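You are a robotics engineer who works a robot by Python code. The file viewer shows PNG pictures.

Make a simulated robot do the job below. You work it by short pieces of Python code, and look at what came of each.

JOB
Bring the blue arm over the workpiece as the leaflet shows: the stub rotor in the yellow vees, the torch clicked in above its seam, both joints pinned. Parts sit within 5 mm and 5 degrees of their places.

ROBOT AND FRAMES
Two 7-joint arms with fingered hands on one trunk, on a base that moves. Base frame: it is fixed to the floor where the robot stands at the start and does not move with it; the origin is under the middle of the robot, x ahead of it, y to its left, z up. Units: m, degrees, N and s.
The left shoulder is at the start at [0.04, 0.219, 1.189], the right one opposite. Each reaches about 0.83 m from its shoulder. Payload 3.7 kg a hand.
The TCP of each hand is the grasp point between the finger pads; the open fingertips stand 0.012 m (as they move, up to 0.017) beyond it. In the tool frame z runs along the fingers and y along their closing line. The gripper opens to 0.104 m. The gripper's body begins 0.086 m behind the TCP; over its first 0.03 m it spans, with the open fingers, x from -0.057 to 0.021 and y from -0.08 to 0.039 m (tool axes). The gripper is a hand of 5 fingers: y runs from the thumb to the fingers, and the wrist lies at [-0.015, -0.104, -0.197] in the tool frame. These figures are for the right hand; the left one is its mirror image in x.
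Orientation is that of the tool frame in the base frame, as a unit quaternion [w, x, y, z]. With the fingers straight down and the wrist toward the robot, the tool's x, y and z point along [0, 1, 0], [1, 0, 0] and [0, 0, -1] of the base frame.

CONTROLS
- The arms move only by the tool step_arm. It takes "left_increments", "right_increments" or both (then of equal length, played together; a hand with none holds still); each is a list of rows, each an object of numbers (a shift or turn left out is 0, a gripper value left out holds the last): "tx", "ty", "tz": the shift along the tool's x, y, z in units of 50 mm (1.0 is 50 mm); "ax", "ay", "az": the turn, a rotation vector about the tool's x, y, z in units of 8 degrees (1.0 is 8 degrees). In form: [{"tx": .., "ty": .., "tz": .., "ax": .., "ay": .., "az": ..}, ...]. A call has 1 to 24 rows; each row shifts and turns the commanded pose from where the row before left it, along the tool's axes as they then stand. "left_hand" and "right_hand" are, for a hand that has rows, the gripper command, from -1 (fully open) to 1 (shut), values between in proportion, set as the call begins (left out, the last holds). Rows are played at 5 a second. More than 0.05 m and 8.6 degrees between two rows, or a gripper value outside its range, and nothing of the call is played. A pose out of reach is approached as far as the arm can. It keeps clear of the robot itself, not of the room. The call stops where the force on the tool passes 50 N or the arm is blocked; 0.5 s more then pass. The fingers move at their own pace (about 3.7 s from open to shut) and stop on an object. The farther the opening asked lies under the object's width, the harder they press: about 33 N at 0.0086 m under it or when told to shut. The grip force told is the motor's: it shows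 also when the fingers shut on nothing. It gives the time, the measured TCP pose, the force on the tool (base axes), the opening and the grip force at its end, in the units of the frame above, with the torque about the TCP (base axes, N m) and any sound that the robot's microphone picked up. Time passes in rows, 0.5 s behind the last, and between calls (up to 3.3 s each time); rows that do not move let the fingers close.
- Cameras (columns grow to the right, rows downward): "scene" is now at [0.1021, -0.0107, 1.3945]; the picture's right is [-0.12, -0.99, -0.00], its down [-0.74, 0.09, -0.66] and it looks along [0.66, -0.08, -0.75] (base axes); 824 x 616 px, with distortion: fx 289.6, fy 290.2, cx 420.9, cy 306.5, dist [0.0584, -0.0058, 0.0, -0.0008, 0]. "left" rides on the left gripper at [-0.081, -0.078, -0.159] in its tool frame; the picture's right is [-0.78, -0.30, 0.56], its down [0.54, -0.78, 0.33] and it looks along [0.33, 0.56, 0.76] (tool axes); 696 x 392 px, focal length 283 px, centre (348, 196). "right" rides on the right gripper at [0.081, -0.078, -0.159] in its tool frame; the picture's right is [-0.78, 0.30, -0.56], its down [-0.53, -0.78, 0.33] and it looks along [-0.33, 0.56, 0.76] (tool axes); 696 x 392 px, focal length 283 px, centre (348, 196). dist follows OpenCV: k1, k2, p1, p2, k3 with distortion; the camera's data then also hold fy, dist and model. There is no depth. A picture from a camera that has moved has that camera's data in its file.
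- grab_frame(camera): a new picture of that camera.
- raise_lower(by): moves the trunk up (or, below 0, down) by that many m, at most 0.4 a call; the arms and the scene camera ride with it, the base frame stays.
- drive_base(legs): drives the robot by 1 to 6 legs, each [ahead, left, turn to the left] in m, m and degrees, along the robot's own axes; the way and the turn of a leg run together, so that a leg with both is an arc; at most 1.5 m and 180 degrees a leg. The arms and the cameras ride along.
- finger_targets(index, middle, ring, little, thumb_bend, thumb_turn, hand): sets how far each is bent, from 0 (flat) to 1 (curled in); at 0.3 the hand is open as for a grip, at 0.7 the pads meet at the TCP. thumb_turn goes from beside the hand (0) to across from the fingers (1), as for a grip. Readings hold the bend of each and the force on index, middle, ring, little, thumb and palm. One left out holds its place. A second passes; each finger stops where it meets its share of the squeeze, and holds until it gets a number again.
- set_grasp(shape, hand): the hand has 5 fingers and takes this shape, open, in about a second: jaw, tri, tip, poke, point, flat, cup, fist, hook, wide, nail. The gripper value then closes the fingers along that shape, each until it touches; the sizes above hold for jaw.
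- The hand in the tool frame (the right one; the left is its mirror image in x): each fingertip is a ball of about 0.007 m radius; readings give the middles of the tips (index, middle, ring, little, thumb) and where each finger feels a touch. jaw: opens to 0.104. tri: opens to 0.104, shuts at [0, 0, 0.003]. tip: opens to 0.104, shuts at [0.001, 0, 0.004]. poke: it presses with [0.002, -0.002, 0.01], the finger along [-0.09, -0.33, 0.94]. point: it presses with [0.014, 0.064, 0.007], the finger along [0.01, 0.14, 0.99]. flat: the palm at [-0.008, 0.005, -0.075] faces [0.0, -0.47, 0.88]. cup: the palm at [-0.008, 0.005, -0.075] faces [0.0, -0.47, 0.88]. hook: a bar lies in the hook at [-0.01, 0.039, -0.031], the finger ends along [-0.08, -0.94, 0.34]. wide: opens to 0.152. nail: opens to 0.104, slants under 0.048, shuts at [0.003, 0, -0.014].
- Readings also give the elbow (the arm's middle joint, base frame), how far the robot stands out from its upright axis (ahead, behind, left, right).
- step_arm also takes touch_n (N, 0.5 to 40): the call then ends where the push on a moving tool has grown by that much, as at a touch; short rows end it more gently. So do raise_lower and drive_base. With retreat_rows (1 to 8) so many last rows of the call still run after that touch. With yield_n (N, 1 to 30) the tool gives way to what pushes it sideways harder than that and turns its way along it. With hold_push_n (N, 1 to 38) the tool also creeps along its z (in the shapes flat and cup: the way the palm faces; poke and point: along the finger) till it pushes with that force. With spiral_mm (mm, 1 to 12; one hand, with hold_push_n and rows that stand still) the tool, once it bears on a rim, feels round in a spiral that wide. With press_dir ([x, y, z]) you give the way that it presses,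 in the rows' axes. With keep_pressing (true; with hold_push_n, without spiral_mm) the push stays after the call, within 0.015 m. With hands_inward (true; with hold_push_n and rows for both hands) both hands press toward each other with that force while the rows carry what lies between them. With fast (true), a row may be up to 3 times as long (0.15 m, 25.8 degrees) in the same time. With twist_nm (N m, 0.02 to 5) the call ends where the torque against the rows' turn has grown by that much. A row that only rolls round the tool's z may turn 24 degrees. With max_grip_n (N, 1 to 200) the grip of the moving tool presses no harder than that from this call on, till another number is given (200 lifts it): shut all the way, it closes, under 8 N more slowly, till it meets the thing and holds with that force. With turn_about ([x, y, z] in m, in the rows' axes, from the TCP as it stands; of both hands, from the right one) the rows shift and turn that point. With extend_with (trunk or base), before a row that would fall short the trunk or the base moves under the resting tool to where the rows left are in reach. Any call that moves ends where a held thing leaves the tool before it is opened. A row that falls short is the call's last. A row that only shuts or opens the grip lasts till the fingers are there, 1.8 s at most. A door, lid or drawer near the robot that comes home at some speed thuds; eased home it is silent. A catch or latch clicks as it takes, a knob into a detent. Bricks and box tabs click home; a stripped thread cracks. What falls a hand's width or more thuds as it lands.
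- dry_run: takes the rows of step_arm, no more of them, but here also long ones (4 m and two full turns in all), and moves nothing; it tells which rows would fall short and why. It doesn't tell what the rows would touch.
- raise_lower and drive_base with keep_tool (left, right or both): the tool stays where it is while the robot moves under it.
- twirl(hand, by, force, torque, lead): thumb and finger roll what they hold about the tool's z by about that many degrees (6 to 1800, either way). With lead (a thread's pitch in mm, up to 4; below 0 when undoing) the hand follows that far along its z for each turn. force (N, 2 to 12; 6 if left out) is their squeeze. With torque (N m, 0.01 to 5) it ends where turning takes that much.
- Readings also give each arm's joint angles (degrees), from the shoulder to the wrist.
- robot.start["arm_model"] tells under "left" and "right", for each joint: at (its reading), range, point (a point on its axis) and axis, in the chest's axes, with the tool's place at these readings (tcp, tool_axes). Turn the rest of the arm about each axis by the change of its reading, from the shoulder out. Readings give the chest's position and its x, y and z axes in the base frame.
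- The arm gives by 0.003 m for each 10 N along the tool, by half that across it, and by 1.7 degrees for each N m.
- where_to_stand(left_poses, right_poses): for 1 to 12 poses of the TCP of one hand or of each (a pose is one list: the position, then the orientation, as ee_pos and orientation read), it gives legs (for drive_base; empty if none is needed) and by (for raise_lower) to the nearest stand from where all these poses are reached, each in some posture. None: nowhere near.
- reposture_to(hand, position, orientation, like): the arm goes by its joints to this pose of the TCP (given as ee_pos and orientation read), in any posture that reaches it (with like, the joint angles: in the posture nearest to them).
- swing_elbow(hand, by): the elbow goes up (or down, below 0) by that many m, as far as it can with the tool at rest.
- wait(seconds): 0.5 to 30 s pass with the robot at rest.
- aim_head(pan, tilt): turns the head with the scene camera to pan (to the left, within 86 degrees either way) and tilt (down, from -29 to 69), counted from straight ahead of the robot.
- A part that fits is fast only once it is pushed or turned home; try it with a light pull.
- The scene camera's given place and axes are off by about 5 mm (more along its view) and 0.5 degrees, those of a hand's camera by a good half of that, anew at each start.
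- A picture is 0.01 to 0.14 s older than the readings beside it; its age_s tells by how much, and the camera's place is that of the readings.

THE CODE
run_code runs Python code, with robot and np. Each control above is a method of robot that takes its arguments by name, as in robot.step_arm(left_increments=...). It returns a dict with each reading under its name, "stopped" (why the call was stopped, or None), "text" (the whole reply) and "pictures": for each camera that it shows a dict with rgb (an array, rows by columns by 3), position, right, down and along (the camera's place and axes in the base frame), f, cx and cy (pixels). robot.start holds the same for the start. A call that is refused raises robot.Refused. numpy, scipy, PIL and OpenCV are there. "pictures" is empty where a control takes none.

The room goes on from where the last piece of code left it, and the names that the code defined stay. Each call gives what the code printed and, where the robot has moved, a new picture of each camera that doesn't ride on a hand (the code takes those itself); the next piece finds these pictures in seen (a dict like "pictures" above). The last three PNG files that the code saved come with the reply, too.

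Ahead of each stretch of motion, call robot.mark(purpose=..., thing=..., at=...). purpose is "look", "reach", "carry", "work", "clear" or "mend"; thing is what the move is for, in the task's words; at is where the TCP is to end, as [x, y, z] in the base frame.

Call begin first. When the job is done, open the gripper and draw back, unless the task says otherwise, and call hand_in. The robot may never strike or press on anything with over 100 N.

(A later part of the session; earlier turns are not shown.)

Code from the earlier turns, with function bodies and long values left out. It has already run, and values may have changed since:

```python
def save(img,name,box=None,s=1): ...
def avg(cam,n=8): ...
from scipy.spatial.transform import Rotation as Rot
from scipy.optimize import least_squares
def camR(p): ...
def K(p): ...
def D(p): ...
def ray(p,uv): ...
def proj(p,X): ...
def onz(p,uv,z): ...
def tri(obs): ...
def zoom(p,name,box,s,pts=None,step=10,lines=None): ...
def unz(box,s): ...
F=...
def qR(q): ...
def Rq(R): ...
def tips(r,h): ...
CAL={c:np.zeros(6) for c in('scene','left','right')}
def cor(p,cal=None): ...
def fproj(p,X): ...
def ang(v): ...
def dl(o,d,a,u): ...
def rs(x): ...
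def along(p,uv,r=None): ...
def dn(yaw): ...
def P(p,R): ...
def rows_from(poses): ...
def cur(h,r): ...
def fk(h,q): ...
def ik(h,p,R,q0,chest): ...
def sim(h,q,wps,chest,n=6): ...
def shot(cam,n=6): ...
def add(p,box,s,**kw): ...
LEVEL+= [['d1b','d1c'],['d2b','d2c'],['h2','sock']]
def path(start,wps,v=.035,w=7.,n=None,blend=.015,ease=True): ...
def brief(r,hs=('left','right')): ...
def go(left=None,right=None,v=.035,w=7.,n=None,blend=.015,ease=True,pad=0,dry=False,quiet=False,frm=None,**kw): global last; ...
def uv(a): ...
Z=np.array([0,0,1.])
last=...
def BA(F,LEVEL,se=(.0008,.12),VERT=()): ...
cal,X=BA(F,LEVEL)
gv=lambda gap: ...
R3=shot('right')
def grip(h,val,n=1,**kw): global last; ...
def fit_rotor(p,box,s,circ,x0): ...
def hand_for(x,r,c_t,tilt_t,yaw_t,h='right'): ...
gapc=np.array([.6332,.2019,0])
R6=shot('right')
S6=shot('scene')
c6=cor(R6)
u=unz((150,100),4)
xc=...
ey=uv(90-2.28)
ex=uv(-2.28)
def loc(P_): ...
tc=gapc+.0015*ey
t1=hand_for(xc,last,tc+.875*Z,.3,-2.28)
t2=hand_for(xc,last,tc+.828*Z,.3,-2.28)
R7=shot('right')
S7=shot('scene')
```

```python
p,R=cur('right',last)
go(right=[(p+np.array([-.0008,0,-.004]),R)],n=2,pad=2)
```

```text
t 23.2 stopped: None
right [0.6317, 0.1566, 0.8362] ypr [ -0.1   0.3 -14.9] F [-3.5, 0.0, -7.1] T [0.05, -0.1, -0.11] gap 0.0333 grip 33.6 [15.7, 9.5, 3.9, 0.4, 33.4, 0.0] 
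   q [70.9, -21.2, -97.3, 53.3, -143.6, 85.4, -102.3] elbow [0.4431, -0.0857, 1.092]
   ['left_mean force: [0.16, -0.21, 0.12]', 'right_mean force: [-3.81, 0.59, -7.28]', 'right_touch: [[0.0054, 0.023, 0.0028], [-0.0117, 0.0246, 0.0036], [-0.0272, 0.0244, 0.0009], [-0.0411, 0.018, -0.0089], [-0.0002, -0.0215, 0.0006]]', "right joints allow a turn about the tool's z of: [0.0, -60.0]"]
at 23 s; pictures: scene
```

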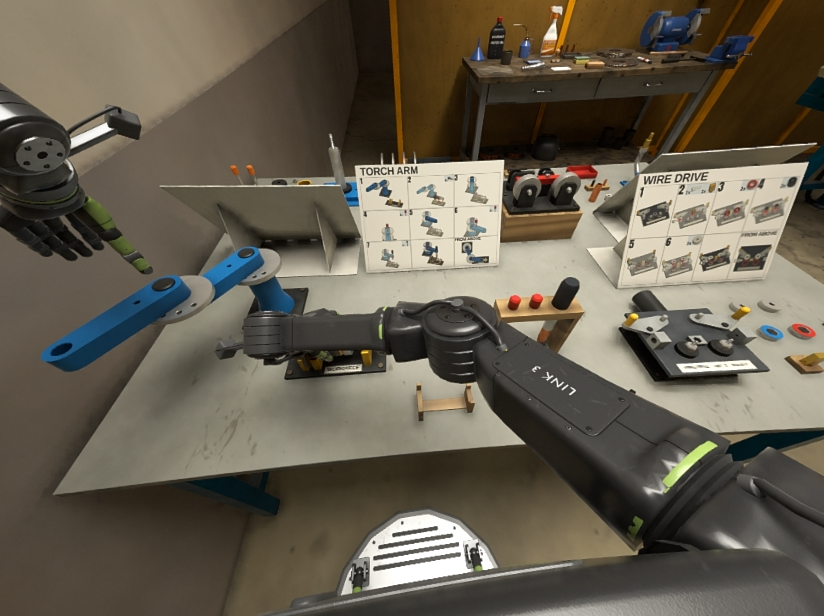

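```python
robot.mark(purpose='clear',thing='stub rotor',at=[.628,.15,.93])
last=robot.set_grasp(shape='tri',hand='right');brief(last,['right']);print(last['right_fingertips'])
p,R=cur('right',last)
if last['right_finger_gap']>.07:
    Rp=dn(5);pp=X['pin2']-Rp.apply([-.0017,0,0]);pp[2]=.960
    robot.mark(purpose='reach',thing='pin',at=list(map(float,pp)))
    go(right=[(p+np.array([-.003,0,.085]),R),(np.array([.612,-.08,1.03]),dn(5)),(pp+.068*Z,Rp)],v=.04,blend=.02,right_hand=gv(.046))
    print(last['right_fingertips'])
    R8=shot('right');zoom(cor(R8),'a.png',(150,100,480,392),4,step=20,pts=[X[k] for k in X if k[:2] in('pi','to','rk')])
    S8=shot('scene');zoom(cor(S8),'b.png',(250,280,410,400),7,step=10)
```

```text
t 24.1 stopped: None
right [0.6323, 0.1563, 0.8358] ypr [  0.4   0.2 -14.7] F [0.2, -0.4, 0.3] T [-0.03, -0.02, -0.03] gap 0.1024 grip 0.1 [0.0, 0.0, 0.0, 0.0, 0.0, 0.1] 
   q [70.9, -21.0, -97.5, 53.7, -143.6, 85.1, -102.4] elbow [0.4411, -0.0887, 1.0919]
[[0.0075, 0.0519, 0.0046], [-0.0094, 0.0567, 0.0046], [-0.0252, -0.0068, -0.0518], [-0.0362, -0.0083, -0.0581], [-0.0002, -0.059, 0.0017]]
t 28.4 stopped: None
right [0.6073, -0.2882, 1.0267] ypr [4.9 0.2 0.3] F [-0.7, -0.6, 0.9] T [-0.03, 0.0, -0.03] gap 0.0456 grip 0.1 [0.0, 0.0, 0.0, 0.0, 0.0, 0.0] 
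   q [80.0, 70.4, -70.5, 118.2, -113.2, 73.1, -135.9] elbow [0.2931, -0.5119, 1.1708]
   ["right joints allow a turn about the tool's z of: [320.0, -20.0]"]
[[0.0093, 0.0305, 0.0038], [-0.0096, 0.0299, 0.003], [-0.025, -0.0067, -0.0553], [-0.036, -0.0084, -0.0604], [0.0002, -0.0303, 0.0033]]
at 28 s; pictures: scene, a.png, b.png
```

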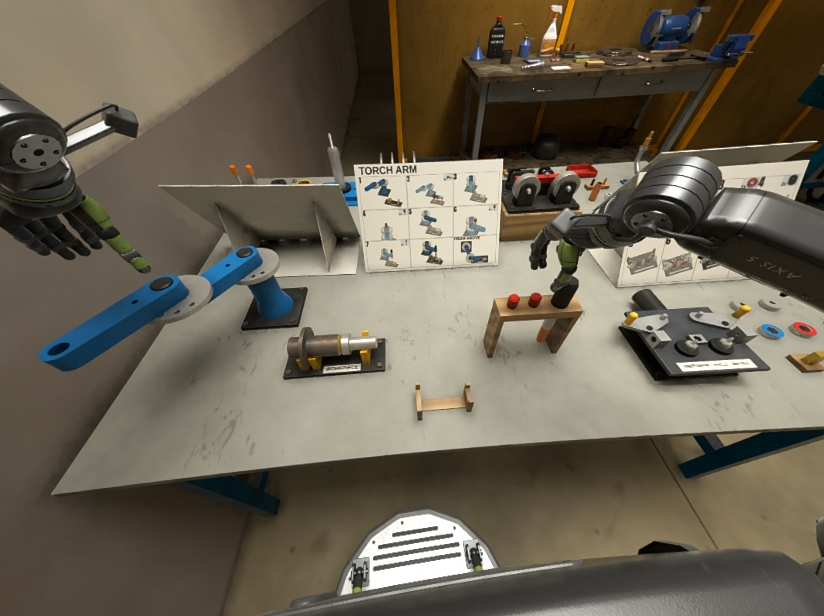

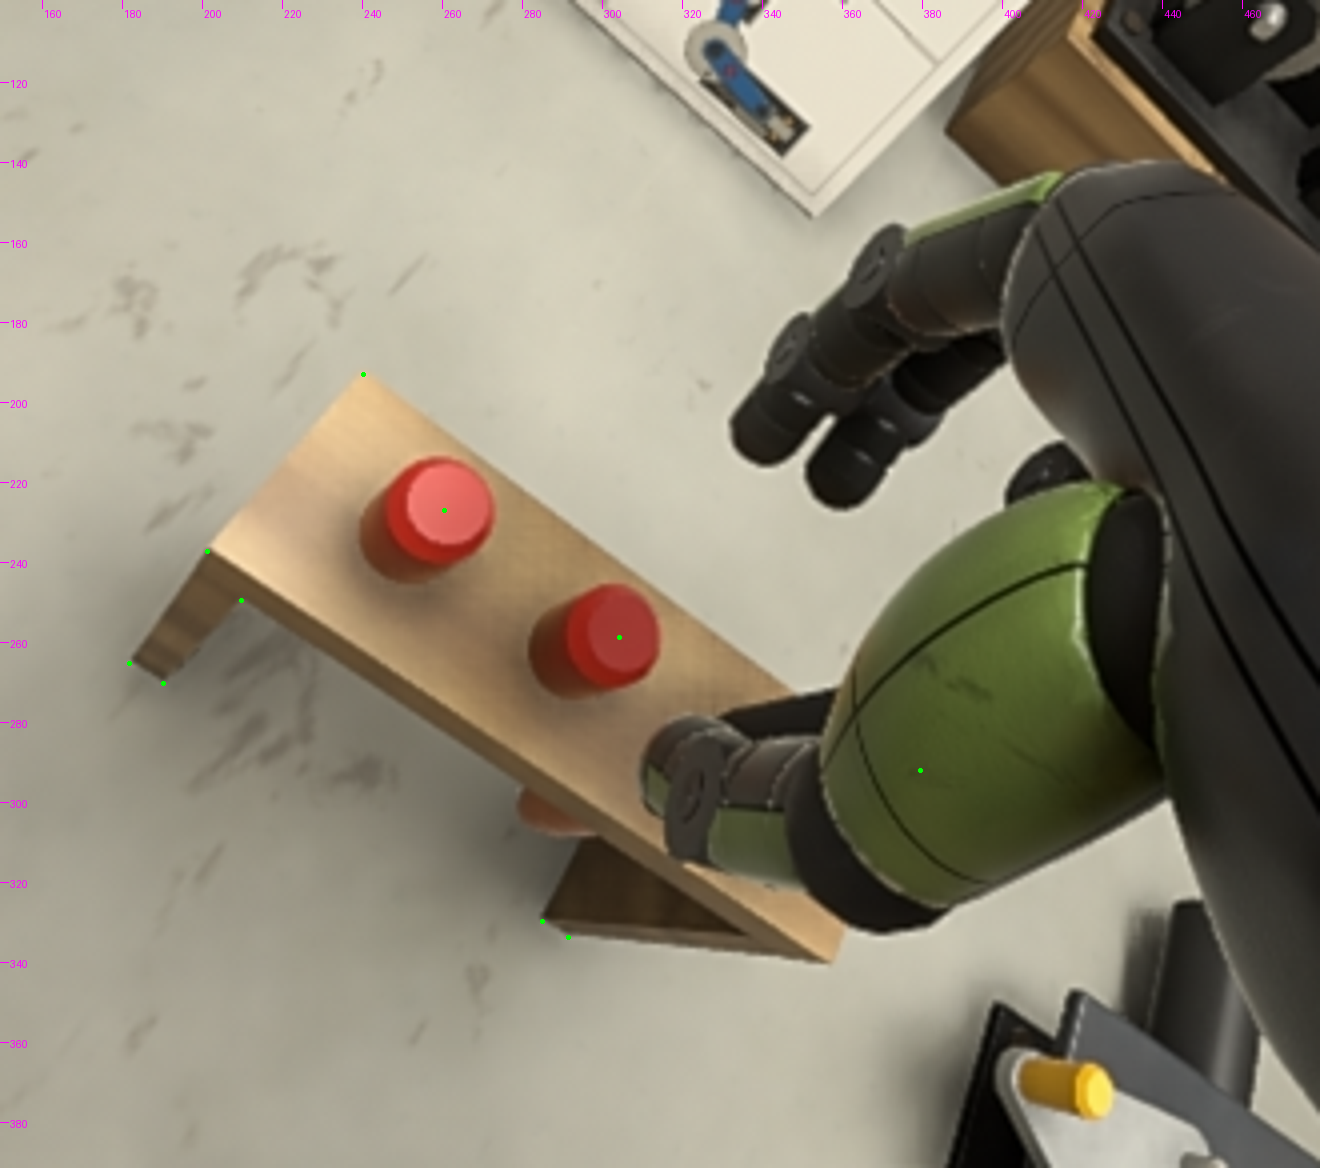

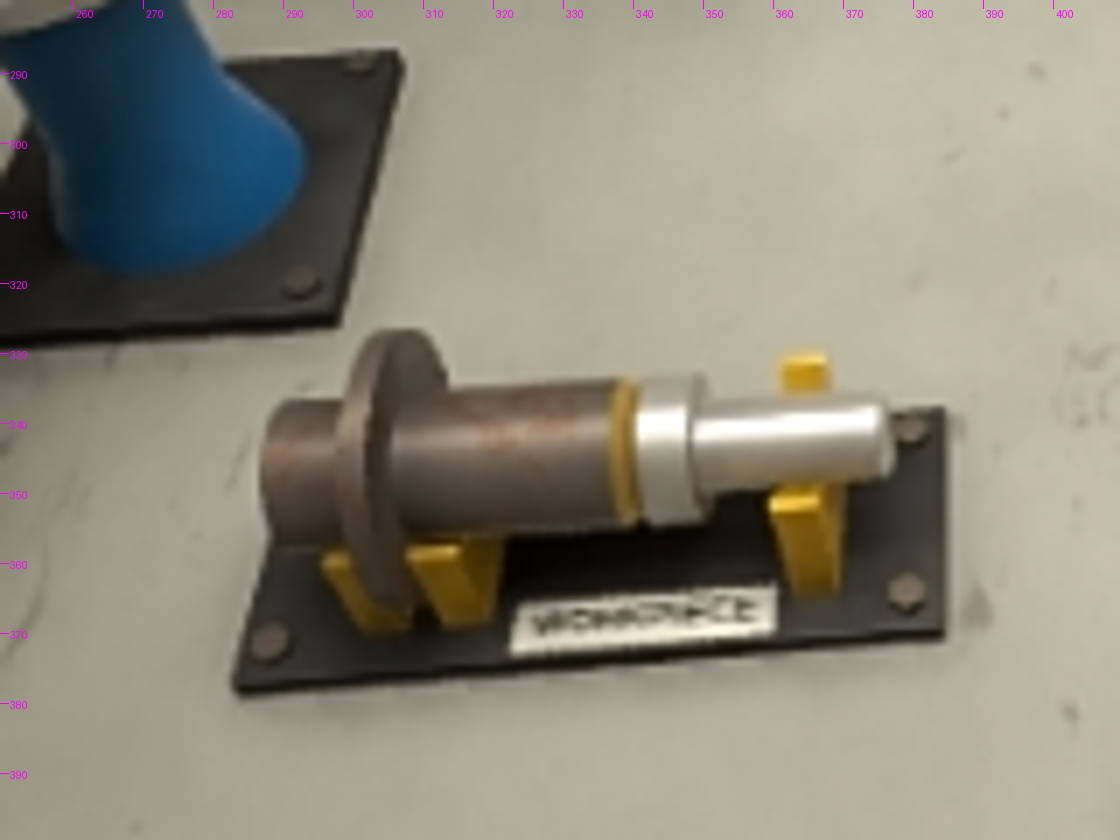

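```python
add(R8,(150,100),4,pin1=(446,502),pin2=(621,630),rk_fl=(364,372),rk_nl=(209,547),rk_in=(243,599),rk_foot_nl=(129,661),rk_foot_nl2=(164,680),rk_foot_nr=(568,934),rk_foot_nr2=(541,917),leaf_br=(814,217))
add(R3,(180,20),4,bolt_nr=(319,264),bolt_fr=(447,108),cr1=(492,990))
add(R6,(150,100),4,bolt_fl=(186,221),bolt_nr=(736,967),leaf_bl=(932,46))
cal,X=BA(F,LEVEL);CAL.update(cal)
for k in X:
    if k[:2] in('pi','to','rk','ca','h1','h2','d1','d2','so','bo'):print(k,X[k])
ch=np.array(last['chest position']);print(ch)
for yw in(-30,-40,-50):
    print(yw);sim('left',last['left_joint angles'],[((.66,.277,1.0),dn(80)),((.609,-.288,.96),dn(yw)),((.609,-.288,1.02),dn(yw))],ch)
    print(robot.dry_run(left_increments=rows_from([cur('left',last),(np.array((.62,0,1.1)),dn(0)),(np.array((.609,-.288,1.03)),dn(yw)),(np.array((.609,-.288,.96)),dn(yw))]))['text'])
```

```text
rms 0.7040366114174039
scene [-0.   0.2 -0.1] [0.01 0.   0.01]
left [0.2 0.2 0. ] [ 0.01 -0.06  0.04]
right [-0.3  0.2 -0.4] [-0.03 -0.05 -0.02]
left [ 0.4 -0.2  0.7] [ 0.    0.05 -0.04]
scene [ 0.  -0.2  0.1] [-0.   -0.    0.01]
right [ 0.2 -0.9  0.5] [ 0.02 -0.01  0.12]
right [0.2 0.3 0.5] [-0.05  0.02  0.02]
right [ 0.1 -0.1 -0.3] [ 0.04 -0.03 -0.05]
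right [-0.   0.1  0.2] [ 0.02 -0.01 -0.06]
left [-1.1 -0.3 -0.1] [-0.   -0.01 -0.03]
right [-0.1  0.2 -0.4] [-0.05  0.07  0.05]
CAL scene [ 1.1 -0.7 -0.1] [0.11 0.01 0.31]
CAL left [-2.  -2.1  6.8] [ 0.09 -0.11 -0.1 ]
CAL right [2.  0.  0.2] [-0.24 -0.08  0.22]
bolt_nr [0.5947 0.0465 0.7951]
bolt_fr [0.6609 0.0441 0.795 ]
bolt_nl [0.6027 0.2525 0.7951]
bolt_fl [0.6693 0.2501 0.7946]
pin1 [ 0.6122 -0.2435  0.9673]
pin2 [ 0.6106 -0.2884  0.9668]
torch [ 0.6062 -0.3427  1.0064]
rk_fl [ 0.6381 -0.2152  0.9405]
rk_nl [ 0.5885 -0.2129  0.9402]
rk_foot_nl [ 0.5889 -0.213   0.7828]
rk_foot_nl2 [ 0.5888 -0.2246  0.7827]
rk_in [ 0.5884 -0.2244  0.9203]
rk_foot_nr [ 0.5822 -0.3821  0.7827]
rk_foot_nr2 [ 0.5826 -0.3707  0.7827]
cap1 [0.8157 0.323  0.9764]
h1 [0.7751 0.3486 0.9731]
cap2 [0.6798 0.4089 1.0162]
h2 [0.6401 0.4338 1.0135]
sock [0.5521 0.4882 1.0135]
d1b [0.7701 0.3093 0.9429]
d1c [0.7804 0.2917 0.9428]
d2b [0.6383 0.3868 0.9836]
d2c [0.6547 0.369  0.9836]
[0.1325 0.0003 1.1861]
-30
[0.66  0.277 1.   ] [  94.   38.  -94.   90.   64. -113.  127.] 0.0 elbow [0.434 0.398 1.203]
[ 0.609 -0.288  0.96 ] [ 84. -21. -90.  60.  53. -63.  59.] 15.9 elbow [0.459 0.088 1.158]
[ 0.609 -0.288  1.02 ] [ 94. -21. -90.  60.  63. -65.  58.] 15.8 elbow [0.459 0.088 1.206]
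left hand would fall short: row 2, 3 (row 2: joint 2 at its end (1 is at the shoulder); short by 0.015 m and 2.0 degrees; no clear posture reaches the last pose from here; it does with the base -0.071 m ahead and -0.071 to the left; it does with the tool turned by [-7.0, -13.0, 0.0] degrees about the base axes; with extend_with the robot looks for a place from which the rows are in reach)
left fingertips at the last pose, as now bent (base frame): [[0.657, -0.321, 0.959], [0.666, -0.307, 0.958], [0.675, -0.293, 0.962], [0.68, -0.278, 0.981], [0.558, -0.258, 0.96]]
-40
[0.66  0.277 1.   ] [  94.   38.  -94.   90.   64. -113.  127.] 0.0 elbow [0.434 0.398 1.203]
[ 0.609 -0.288  0.96 ] [ 85. -21. -90.  58.  59. -59.  46.] 9.6 elbow [0.459 0.088 1.16 ]
[ 0.609 -0.288  1.02 ] [ 94. -21. -90.  58.  68. -60.  45.] 9.5 elbow [0.459 0.088 1.207]
left hand would fall short: row 3 (row 3: joint 2 at its end (1 is at the shoulder); short by 0.055 m and 0.0 degrees; no clear posture reaches the last pose from here; it does with the base 0.1 m ahead and 0.0 to the left; it does with the tool turned by [1.0, -15.0, 0.0] degrees about the base axes; with extend_with the robot looks for a place from which the rows are in reach)
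left fingertips at the last pose, as now bent (base frame): [[0.65, -0.329, 0.959], [0.662, -0.317, 0.958], [0.673, -0.304, 0.962], [0.681, -0.291, 0.981], [0.564, -0.249, 0.96]]
-50
[0.66  0.277 1.   ] [  94.   38.  -94.   90.   64. -113.  127.] 0.0 elbow [0.434 0.398 1.203]
[ 0.609 -0.288  0.96 ] [ 85. -21. -90.  55.  67. -55.  32.] 5.5 elbow [0.459 0.088 1.162]
[ 0.609 -0.288  1.02 ] [ 94. -21. -90.  55.  76. -57.  31.] 5.4 elbow [0.459 0.088 1.208]
every row is in reach
left fingertips at the last pose, as now bent (base frame): [[0.642, -0.335, 0.959], [0.656, -0.325, 0.958], [0.669, -0.315, 0.962], [0.679, -0.303, 0.981], [0.571, -0.242, 0.96]]
at 28 s; pictures: scene
```

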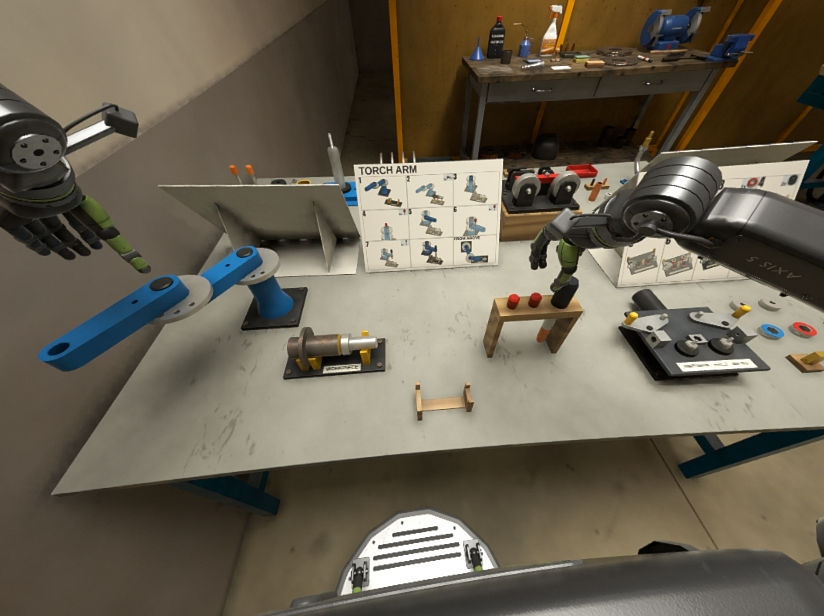

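```python
Rp=dn(5);pp=X['pin2']-Rp.apply([-.0012,0,0]);pp[2]=.9595
robot.mark(purpose='reach',thing='pin',at=list(map(float,pp)))
print(last['right_bend'])
last=robot.finger_targets(ring=.25,little=.25,hand='right');brief(last,['right']);print(last['right_fingertips'],last['right_bend'])
ft=np.array(last['right_fingertips'])
if ft[2,1]>.05 and ft[3,1]>.045:
    go(right=[(pp,Rp)],v=.02)
    R9=shot('right');zoom(cor(R9),'a.png',(200,130,460,350),5,step=20,pts=[X[k] for k in X if k[:2] in('pi','to','rk')])
```

```text
[0.53, 0.52, 0.95, 0.96, 0.53, 1.0]
t 29.7 stopped: None
right [0.6073, -0.288, 1.0267] ypr [4.9 0.2 0.3] F [0.1, -0.4, -0.2] T [0.0, 0.01, -0.01] gap 0.0459 grip 0.1 [0.0, 0.1, 0.0, 0.1, 0.0, 0.1] 
   q [80.0, 70.3, -70.5, 118.2, -113.2, 73.1, -135.8] elbow [0.2931, -0.5119, 1.1708]
   ['left_mean force: [-0.02, -0.07, 0.21]', 'right_mean force: [-0.03, -0.02, 0.2]']
[[0.0093, 0.0305, 0.0038], [-0.0096, 0.0299, 0.003], [-0.0265, 0.0114, -0.0227], [-0.0391, 0.0071, -0.033], [0.0002, -0.0303, 0.0033]] [0.53, 0.52, 0.75, 0.76, 0.52, 1.0]
at 30 s; pictures: scene
```

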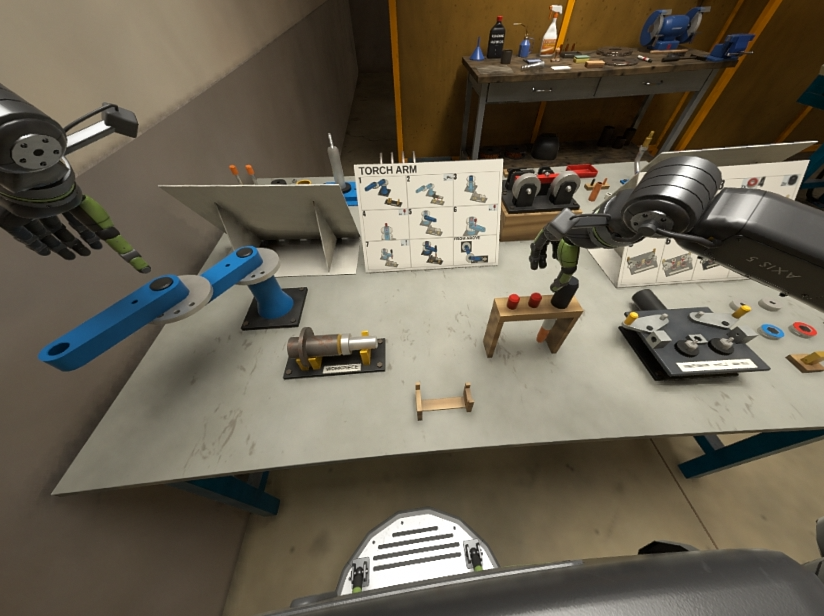

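```python
g=X['cap2']+.016*uv(147.9);g[2]=1.004
robot.mark(purpose='reach',thing='blue arm',at=list(map(float,g)))
go(left=[(g+.04*Z,dn(57.9)),(g,dn(57.9))],v=.022,left_hand=gv(.062))
print(last['left_fingertips'],last['right_fingertips'],last['right_bend'])
L3=shot('left');zoom(cor(L3),'b.png',(0,0,696,392),2,pts=[X[k] for k in('cap1','h1','cap2','h2','d1b','d1c','d2b','d2c','pb_nr','pb_fr')]+list(tips(last,'left')),step=50)
```

```text
t 31.5 stopped: None
left [0.6664, 0.4172, 1.004] ypr [58.  -0.  -0.3] F [-0.1, 0.7, 0.4] T [-0.03, -0.01, 0.05] gap 0.0619 grip 0.1 [0.1, 0.0, 0.0, 0.0, 0.0, 0.1] 
   q [94.4, 60.6, -93.2, 95.0, 55.3, -91.6, 91.7] elbow [0.3433, 0.487, 1.1999]
   ["left joints allow a turn about the tool's z of: [160.0, -100.0]"]
[[-0.0061, 0.0375, 0.0038], [0.0113, 0.0381, 0.0036], [0.0268, 0.0394, 0.0002], [0.0421, 0.0398, -0.0118], [0.0008, -0.0394, 0.0028]] [[0.0093, 0.0305, 0.0038], [-0.0096, 0.0299, 0.003], [-0.0276, 0.0546, -0.002], [-0.0396, 0.0388, -0.0161], [0.0002, -0.0303, 0.0033]] [0.53, 0.52, 0.34, 0.49, 0.52, 1.0]
at 32 s; pictures: scene, b.png
```

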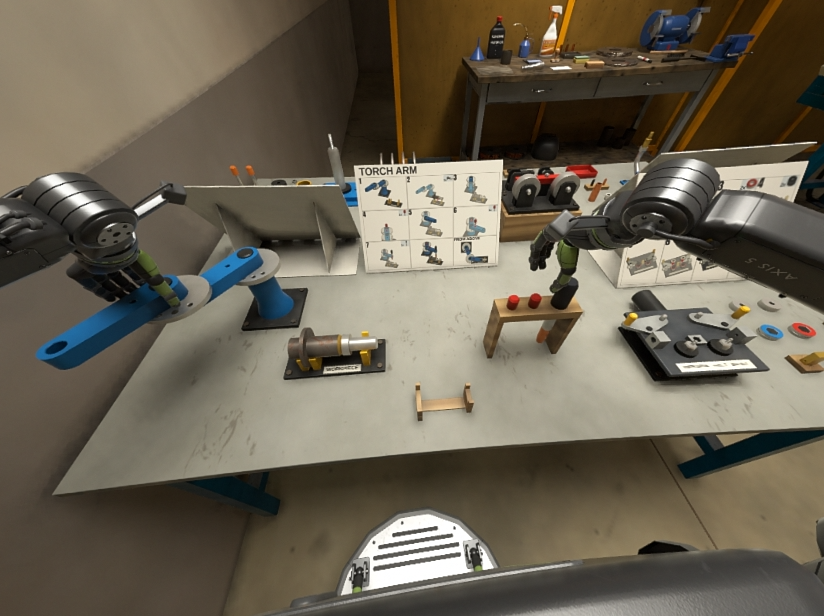

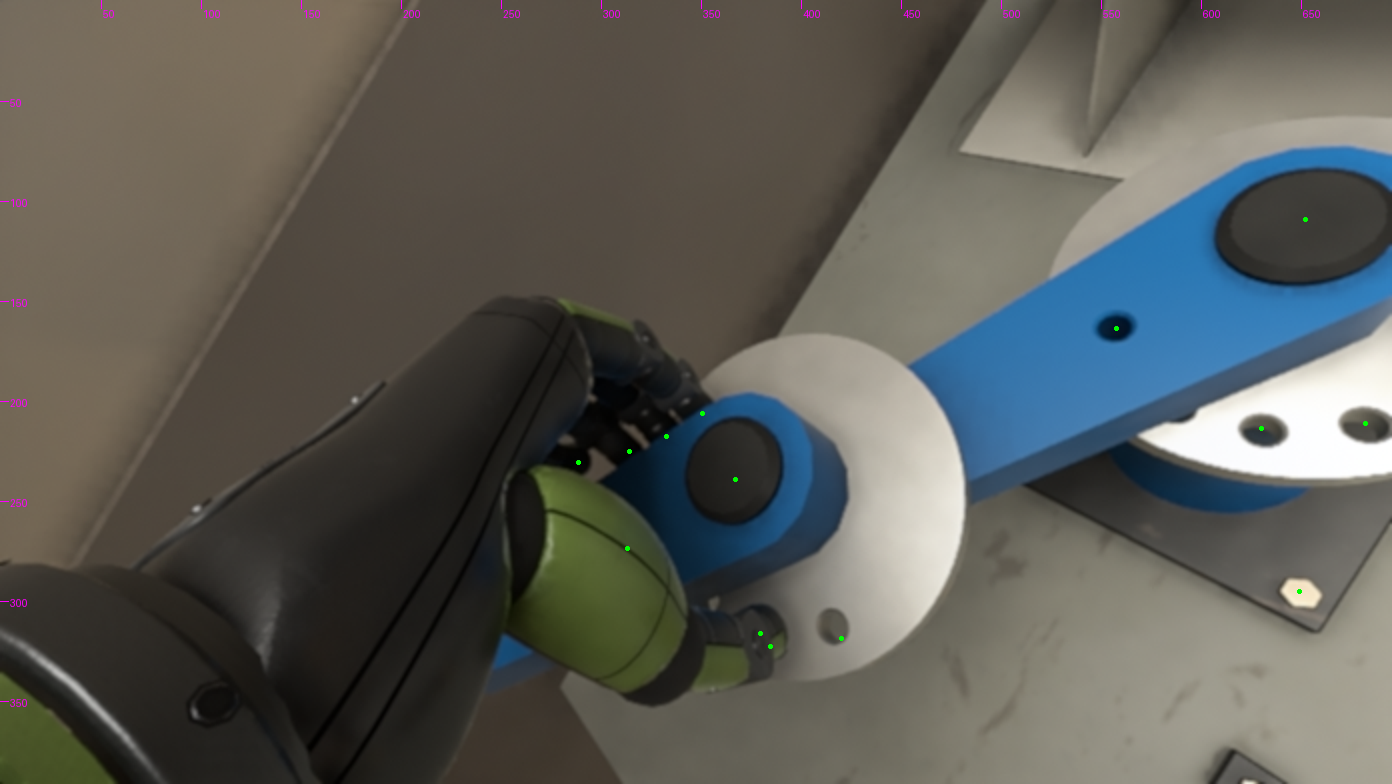

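```python
S9=shot('scene')
ap=[X[k] for k in('cap1','h1','cap2','h2','d1b','d1c','d2b','d2c','pb_nr','pb_fr','pb_nl','sock')]
zoom(cor(S9),'a.png',(30,240,315,385),5,pts=ap)
zoom(cor(S8),'c.png',(30,240,315,385),5,pts=ap)
zoom(cor(L3),'b.png',(330,60,696,350),4,pts=ap,step=20)
```

```text
at 32 s; pictures: a.png, c.png, b.png
```

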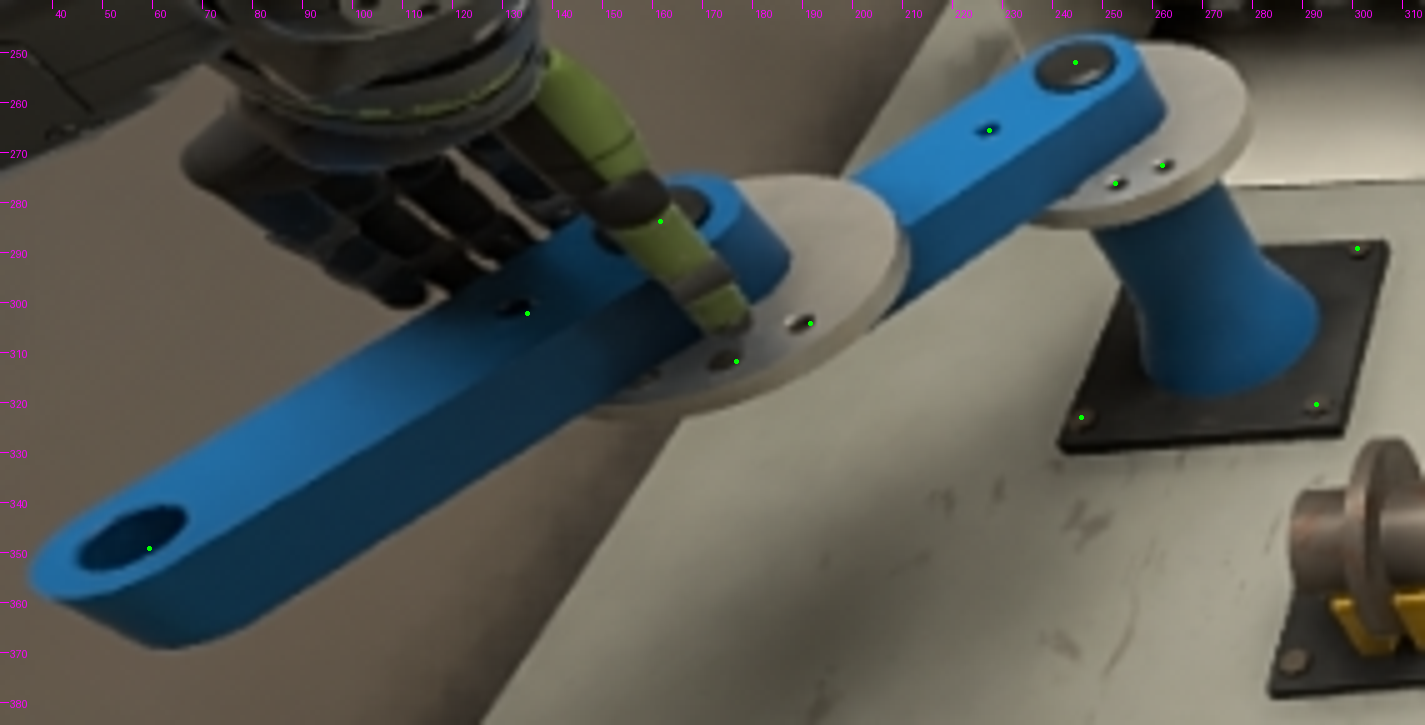

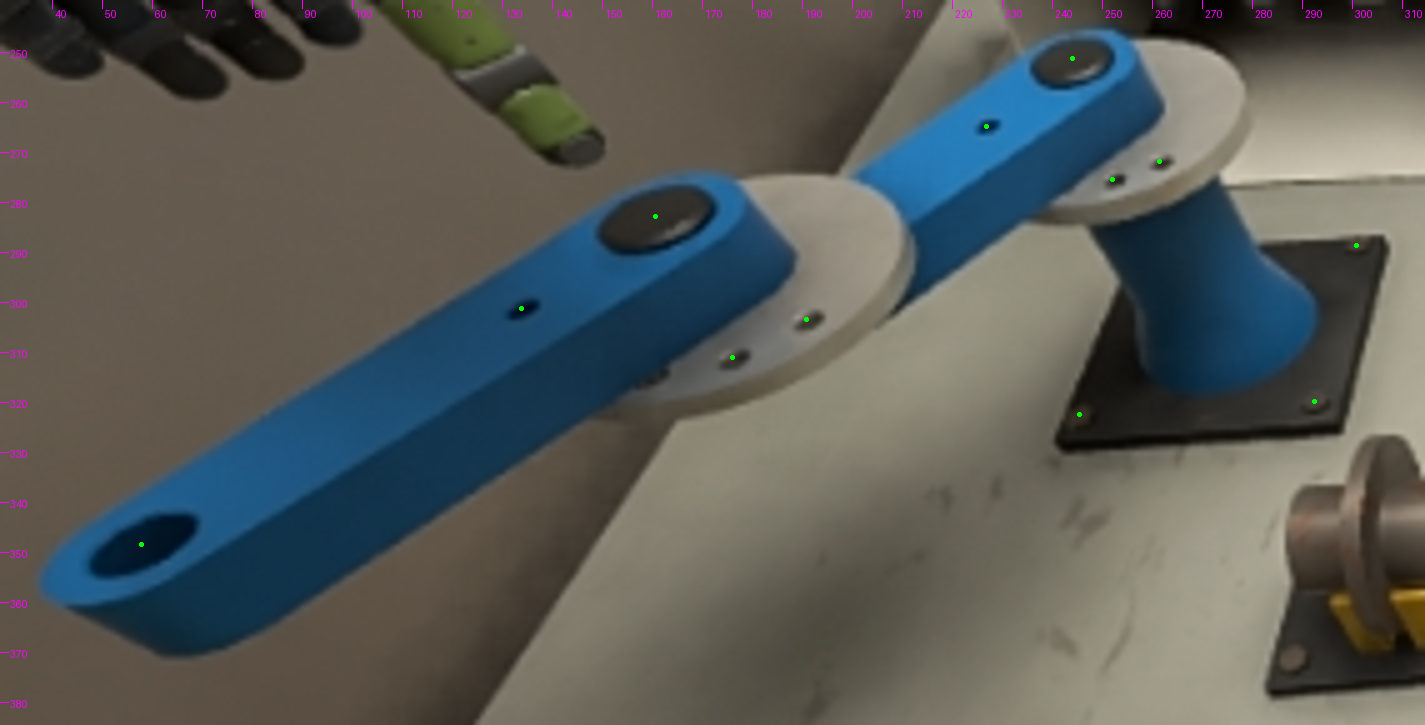

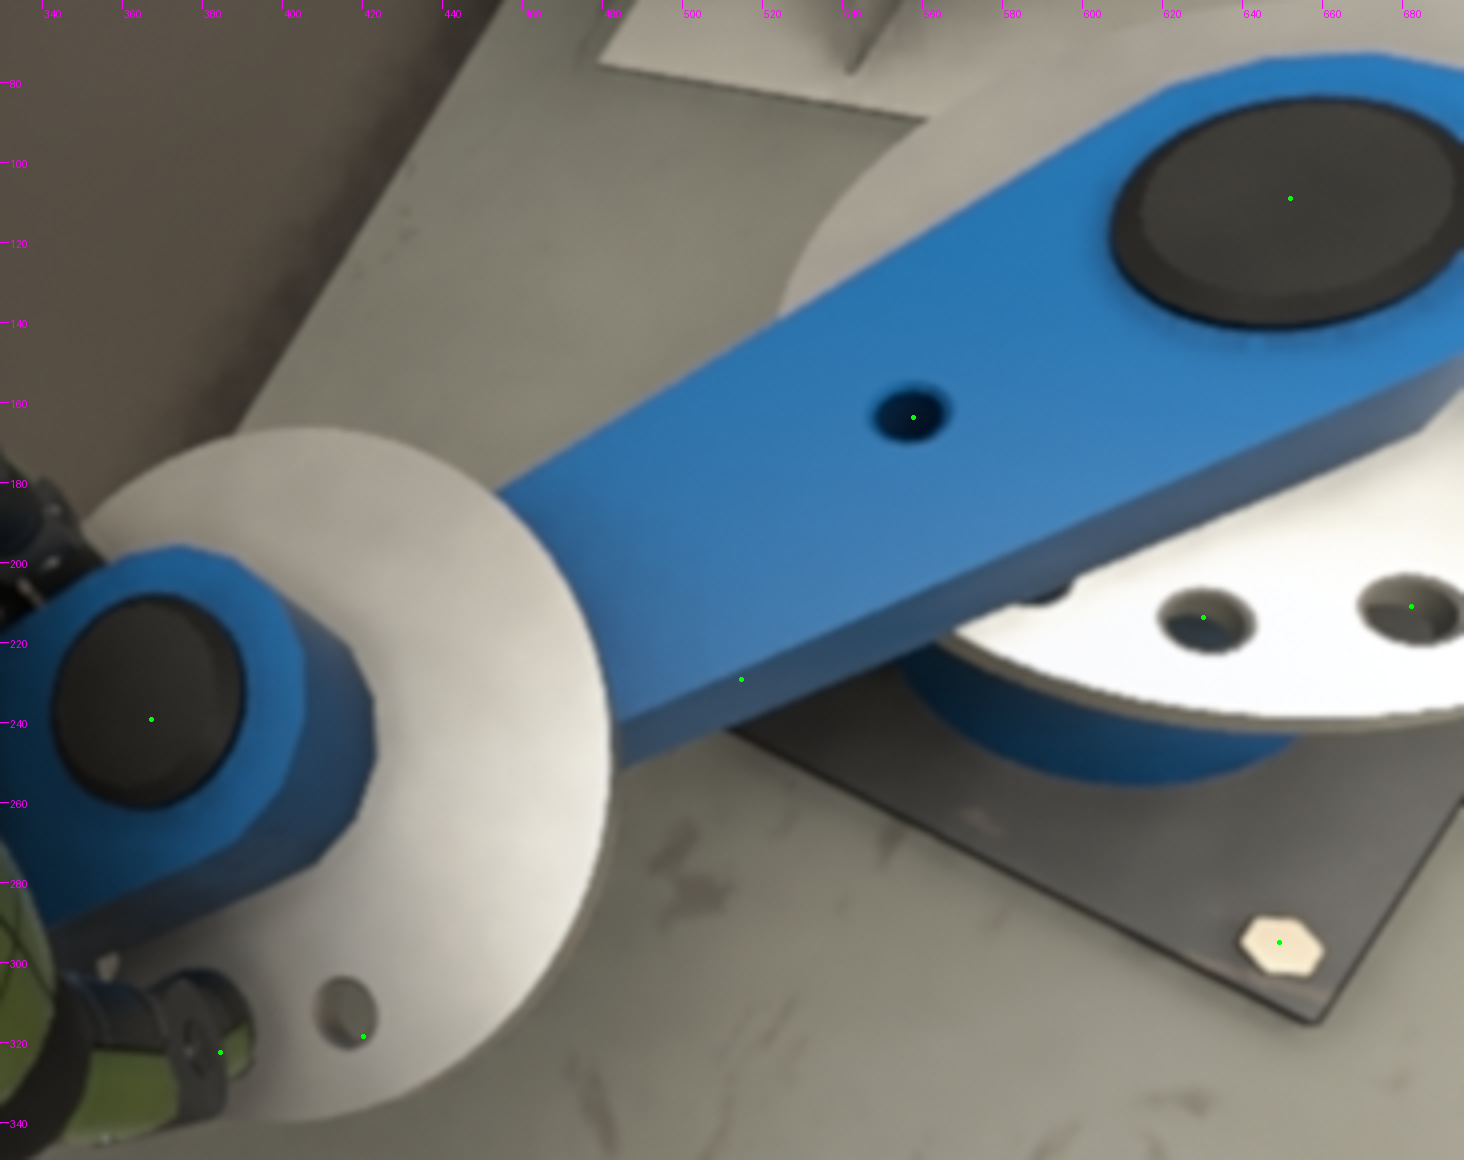

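```python
add(L3,(330,60),4,cap1=(1297,198),d1b=(1207,621),d1c=(1414,609),pb_nr=(1282,946))
def circfit(p,box,s,qs,z):
    u=unz(box,s);Pn=np.array([onz(p,u(*q),z)[:2] for q in qs])
    r=least_squares(lambda x:np.linalg.norm(Pn-x[:2],axis=1)-x[2],np.r_[Pn.mean(0),.02]);return r.x,np.round(r.fun*1000,1)
c3=cor(L3);u=unz((330,60),4)
cd=circfit(c3,(330,60),4,[(779,315),(830,212),(920,126),(1040,60),(1200,15),(955,629),(1100,685),(1250,712),(1440,713)],.9428);print('disc1',cd)
print('cap',circfit(c3,(330,60),4,[(1109,235),(1160,143),(1320,96),(1440,128),(1270,329),(1400,301),(1160,305)],.9735))
pc=np.r_[cd[0][:2],0]
for q in[(1207,621),(1414,609)]: w=onz(c3,u(*q),.9428)-pc;print(np.linalg.norm(w[:2]),ang(w))
print('hole',circfit(c3,(330,60),4,[(1158,620),(1202,587),(1256,624),(1212,655),(1172,596),(1243,646)],.9428))
print('linkhole',circfit(c3,(330,60),4,[(869,419),(915,381),(953,409),(906,445)],.9731))
print('disc2',circfit(c3,(330,60),4,[(100,506),(200,445),(310,427),(450,462),(570,585),(609,750),(570,910),(450,1062),(300,1122)],.9836))
e1=[onz(c3,u(*q),.9731) for q in[(520,480),(1160,92),(640,712),(1440,363)]];print(ang(e1[0]-e1[1]),ang(e1[2]-e1[3]),(e1[0]-e1[2])@uv(56.3))
robot.mark(purpose='reach',thing='blue arm',at=list(map(float,g)))
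p,R=cur('left',last)
go(left=[(p+np.array([.001,.0017,.002]),R)],n=2,pad=3,left_hand=1.,max_grip_n=12);print(last['left_fingertips'],last['right_fingertips'])
```

```text
disc1 (array([0.8145, 0.3231, 0.0599]), array([ 0. ,  0.2,  0.3,  0.2, -0.6, -0.3, -0.4, -0.1,  0.7]))
cap (array([0.8157, 0.3232, 0.0174]), array([-0.3,  0.1,  0.1, -0.2,  0. ,  0. ,  0.1]))
0.046906163517566095 197.71534458301124
0.04672962360657748 222.7189871471235
hole (array([0.7698, 0.3089, 0.0051]), array([ 0. ,  0.1, -0. ,  0. , -0.1, -0. ]))
linkhole (array([0.7757, 0.3493, 0.0051]), array([-0.1,  0.1, -0.1,  0.1]))
disc2 (array([0.6822, 0.4124, 0.0599]), array([-0.2,  0.1, -0.2,  0.2,  0.4,  0. , -0.6, -0.1,  0.4]))
147.97135999626573 144.3186959284911 0.04442307729962125
t 33.0 stopped: None
left [0.6665, 0.4188, 1.0057] ypr [58.  -0.  -0.3] F [0.2, -0.2, 0.3] T [0.01, 0.01, -0.06] gap 0.0466 grip 12.4 [5.0, 3.0, 1.4, 0.2, 10.3, 0.0] 
   q [94.6, 60.7, -93.1, 94.7, 55.3, -91.6, 91.2] elbow [0.3433, 0.4879, 1.201]
   ['left_mean force: [-0.27, -0.36, -0.15]', 'left_touch: [[-0.0053, 0.0268, 0.004], [0.0107, 0.0268, 0.004], [0.0267, 0.0271, 0.0], -, [-0.0001, -0.0226, 0.0028]]', 'right_mean force: [-0.14, 0.01, 0.13]', "left joints allow a turn about the tool's z of: [160.0, -100.0]"]
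[[-0.0057, 0.0324, 0.0041], [0.0105, 0.0321, 0.0037], [0.0266, 0.0322, 0.0001], [0.0425, 0.0294, -0.0118], [0.0005, -0.0286, 0.0029]] [[0.0093, 0.0305, 0.0038], [-0.0096, 0.0299, 0.003], [-0.0283, 0.0666, -0.0024], [-0.0428, 0.0602, -0.0216], [0.0002, -0.0303, 0.0033]]
at 33 s; pictures: scene
```

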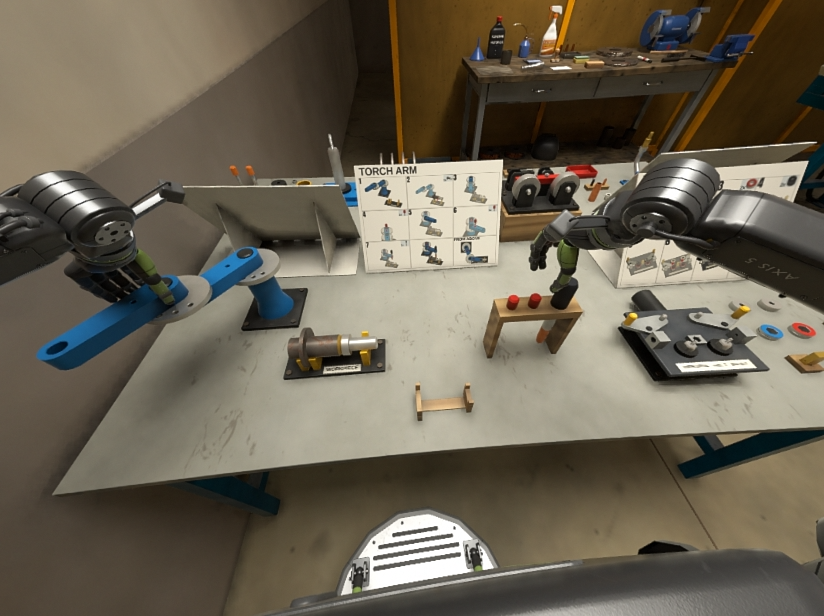

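```python
pc=np.array([.8149,.3231,0])
def arc(h,c,deg,n,dz=0):
    p,R=cur(h,last);wt=np.ones(n)
    if n>5: wt[0]=.35;wt[1]=.75;wt[-1]=.25;wt[-2]=.6
    t=np.r_[0,np.cumsum(wt)]/wt.sum();out=[]
    for x in t:
        Q=Rot.from_euler('z',deg*x,degrees=True);out.append((c+Q.apply(p-c)+dz*x*Z,Q*R))
    return out
A=arc('left',pc,51.3,15)
d=robot.dry_run(left_increments=rows_from(A));print(d['text'])
if 'every row is in reach' in d['text']:
    robot.mark(purpose='work',thing='blue arm',at=list(map(float,A[-1][0])))
    last=robot.step_arm(left_increments=rows_from(A)+[{'tx':0.}]);brief(last,['left']);print(A[-1][0])
    L4=shot('left');zoom(cor(L4),'b.png',(330,60,696,350),4,pts=[X[k] for k in('cap1','d1b','d1c','pb_nr','pb_nl')],step=20)
    S10=shot('scene');zoom(cor(S10),'a.png',(130,220,340,420),5,pts=[X[k] for k in('cap1','d1b','d1c','pb_nr','pb_nl')])
```

```text
every row is in reach
left fingertips at the last pose, as now bent (base frame): [[0.644, 0.3, 1.003], [0.628, 0.295, 1.003], [0.613, 0.29, 1.007], [0.599, 0.283, 1.019], [0.658, 0.242, 1.004]]
t 36.4 stopped: None
left [0.6483, 0.2657, 1.0064] ypr [109.   -0.1   0.2] F [-2.2, 0.4, 0.6] T [-0.03, -0.04, -0.05] gap 0.0459 grip 12.3 [5.7, 3.1, 1.7, 0.1, 10.0, 0.0] 
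   q [103.3, 29.3, -108.9, 78.3, 87.6, -114.1, 152.8] elbow [0.4493, 0.3592, 1.2465]
   ['left_touch: [[-0.0054, 0.027, 0.0042], [0.0104, 0.0271, 0.0045], [0.0284, 0.0279, 0.0], -, [-0.0016, -0.0224, 0.0032]]', "left joints allow a turn about the tool's z of: [300.0, -40.0]"]
[0.6474 0.2671 1.0057]
at 36 s; pictures: scene, b.png, a.png
```

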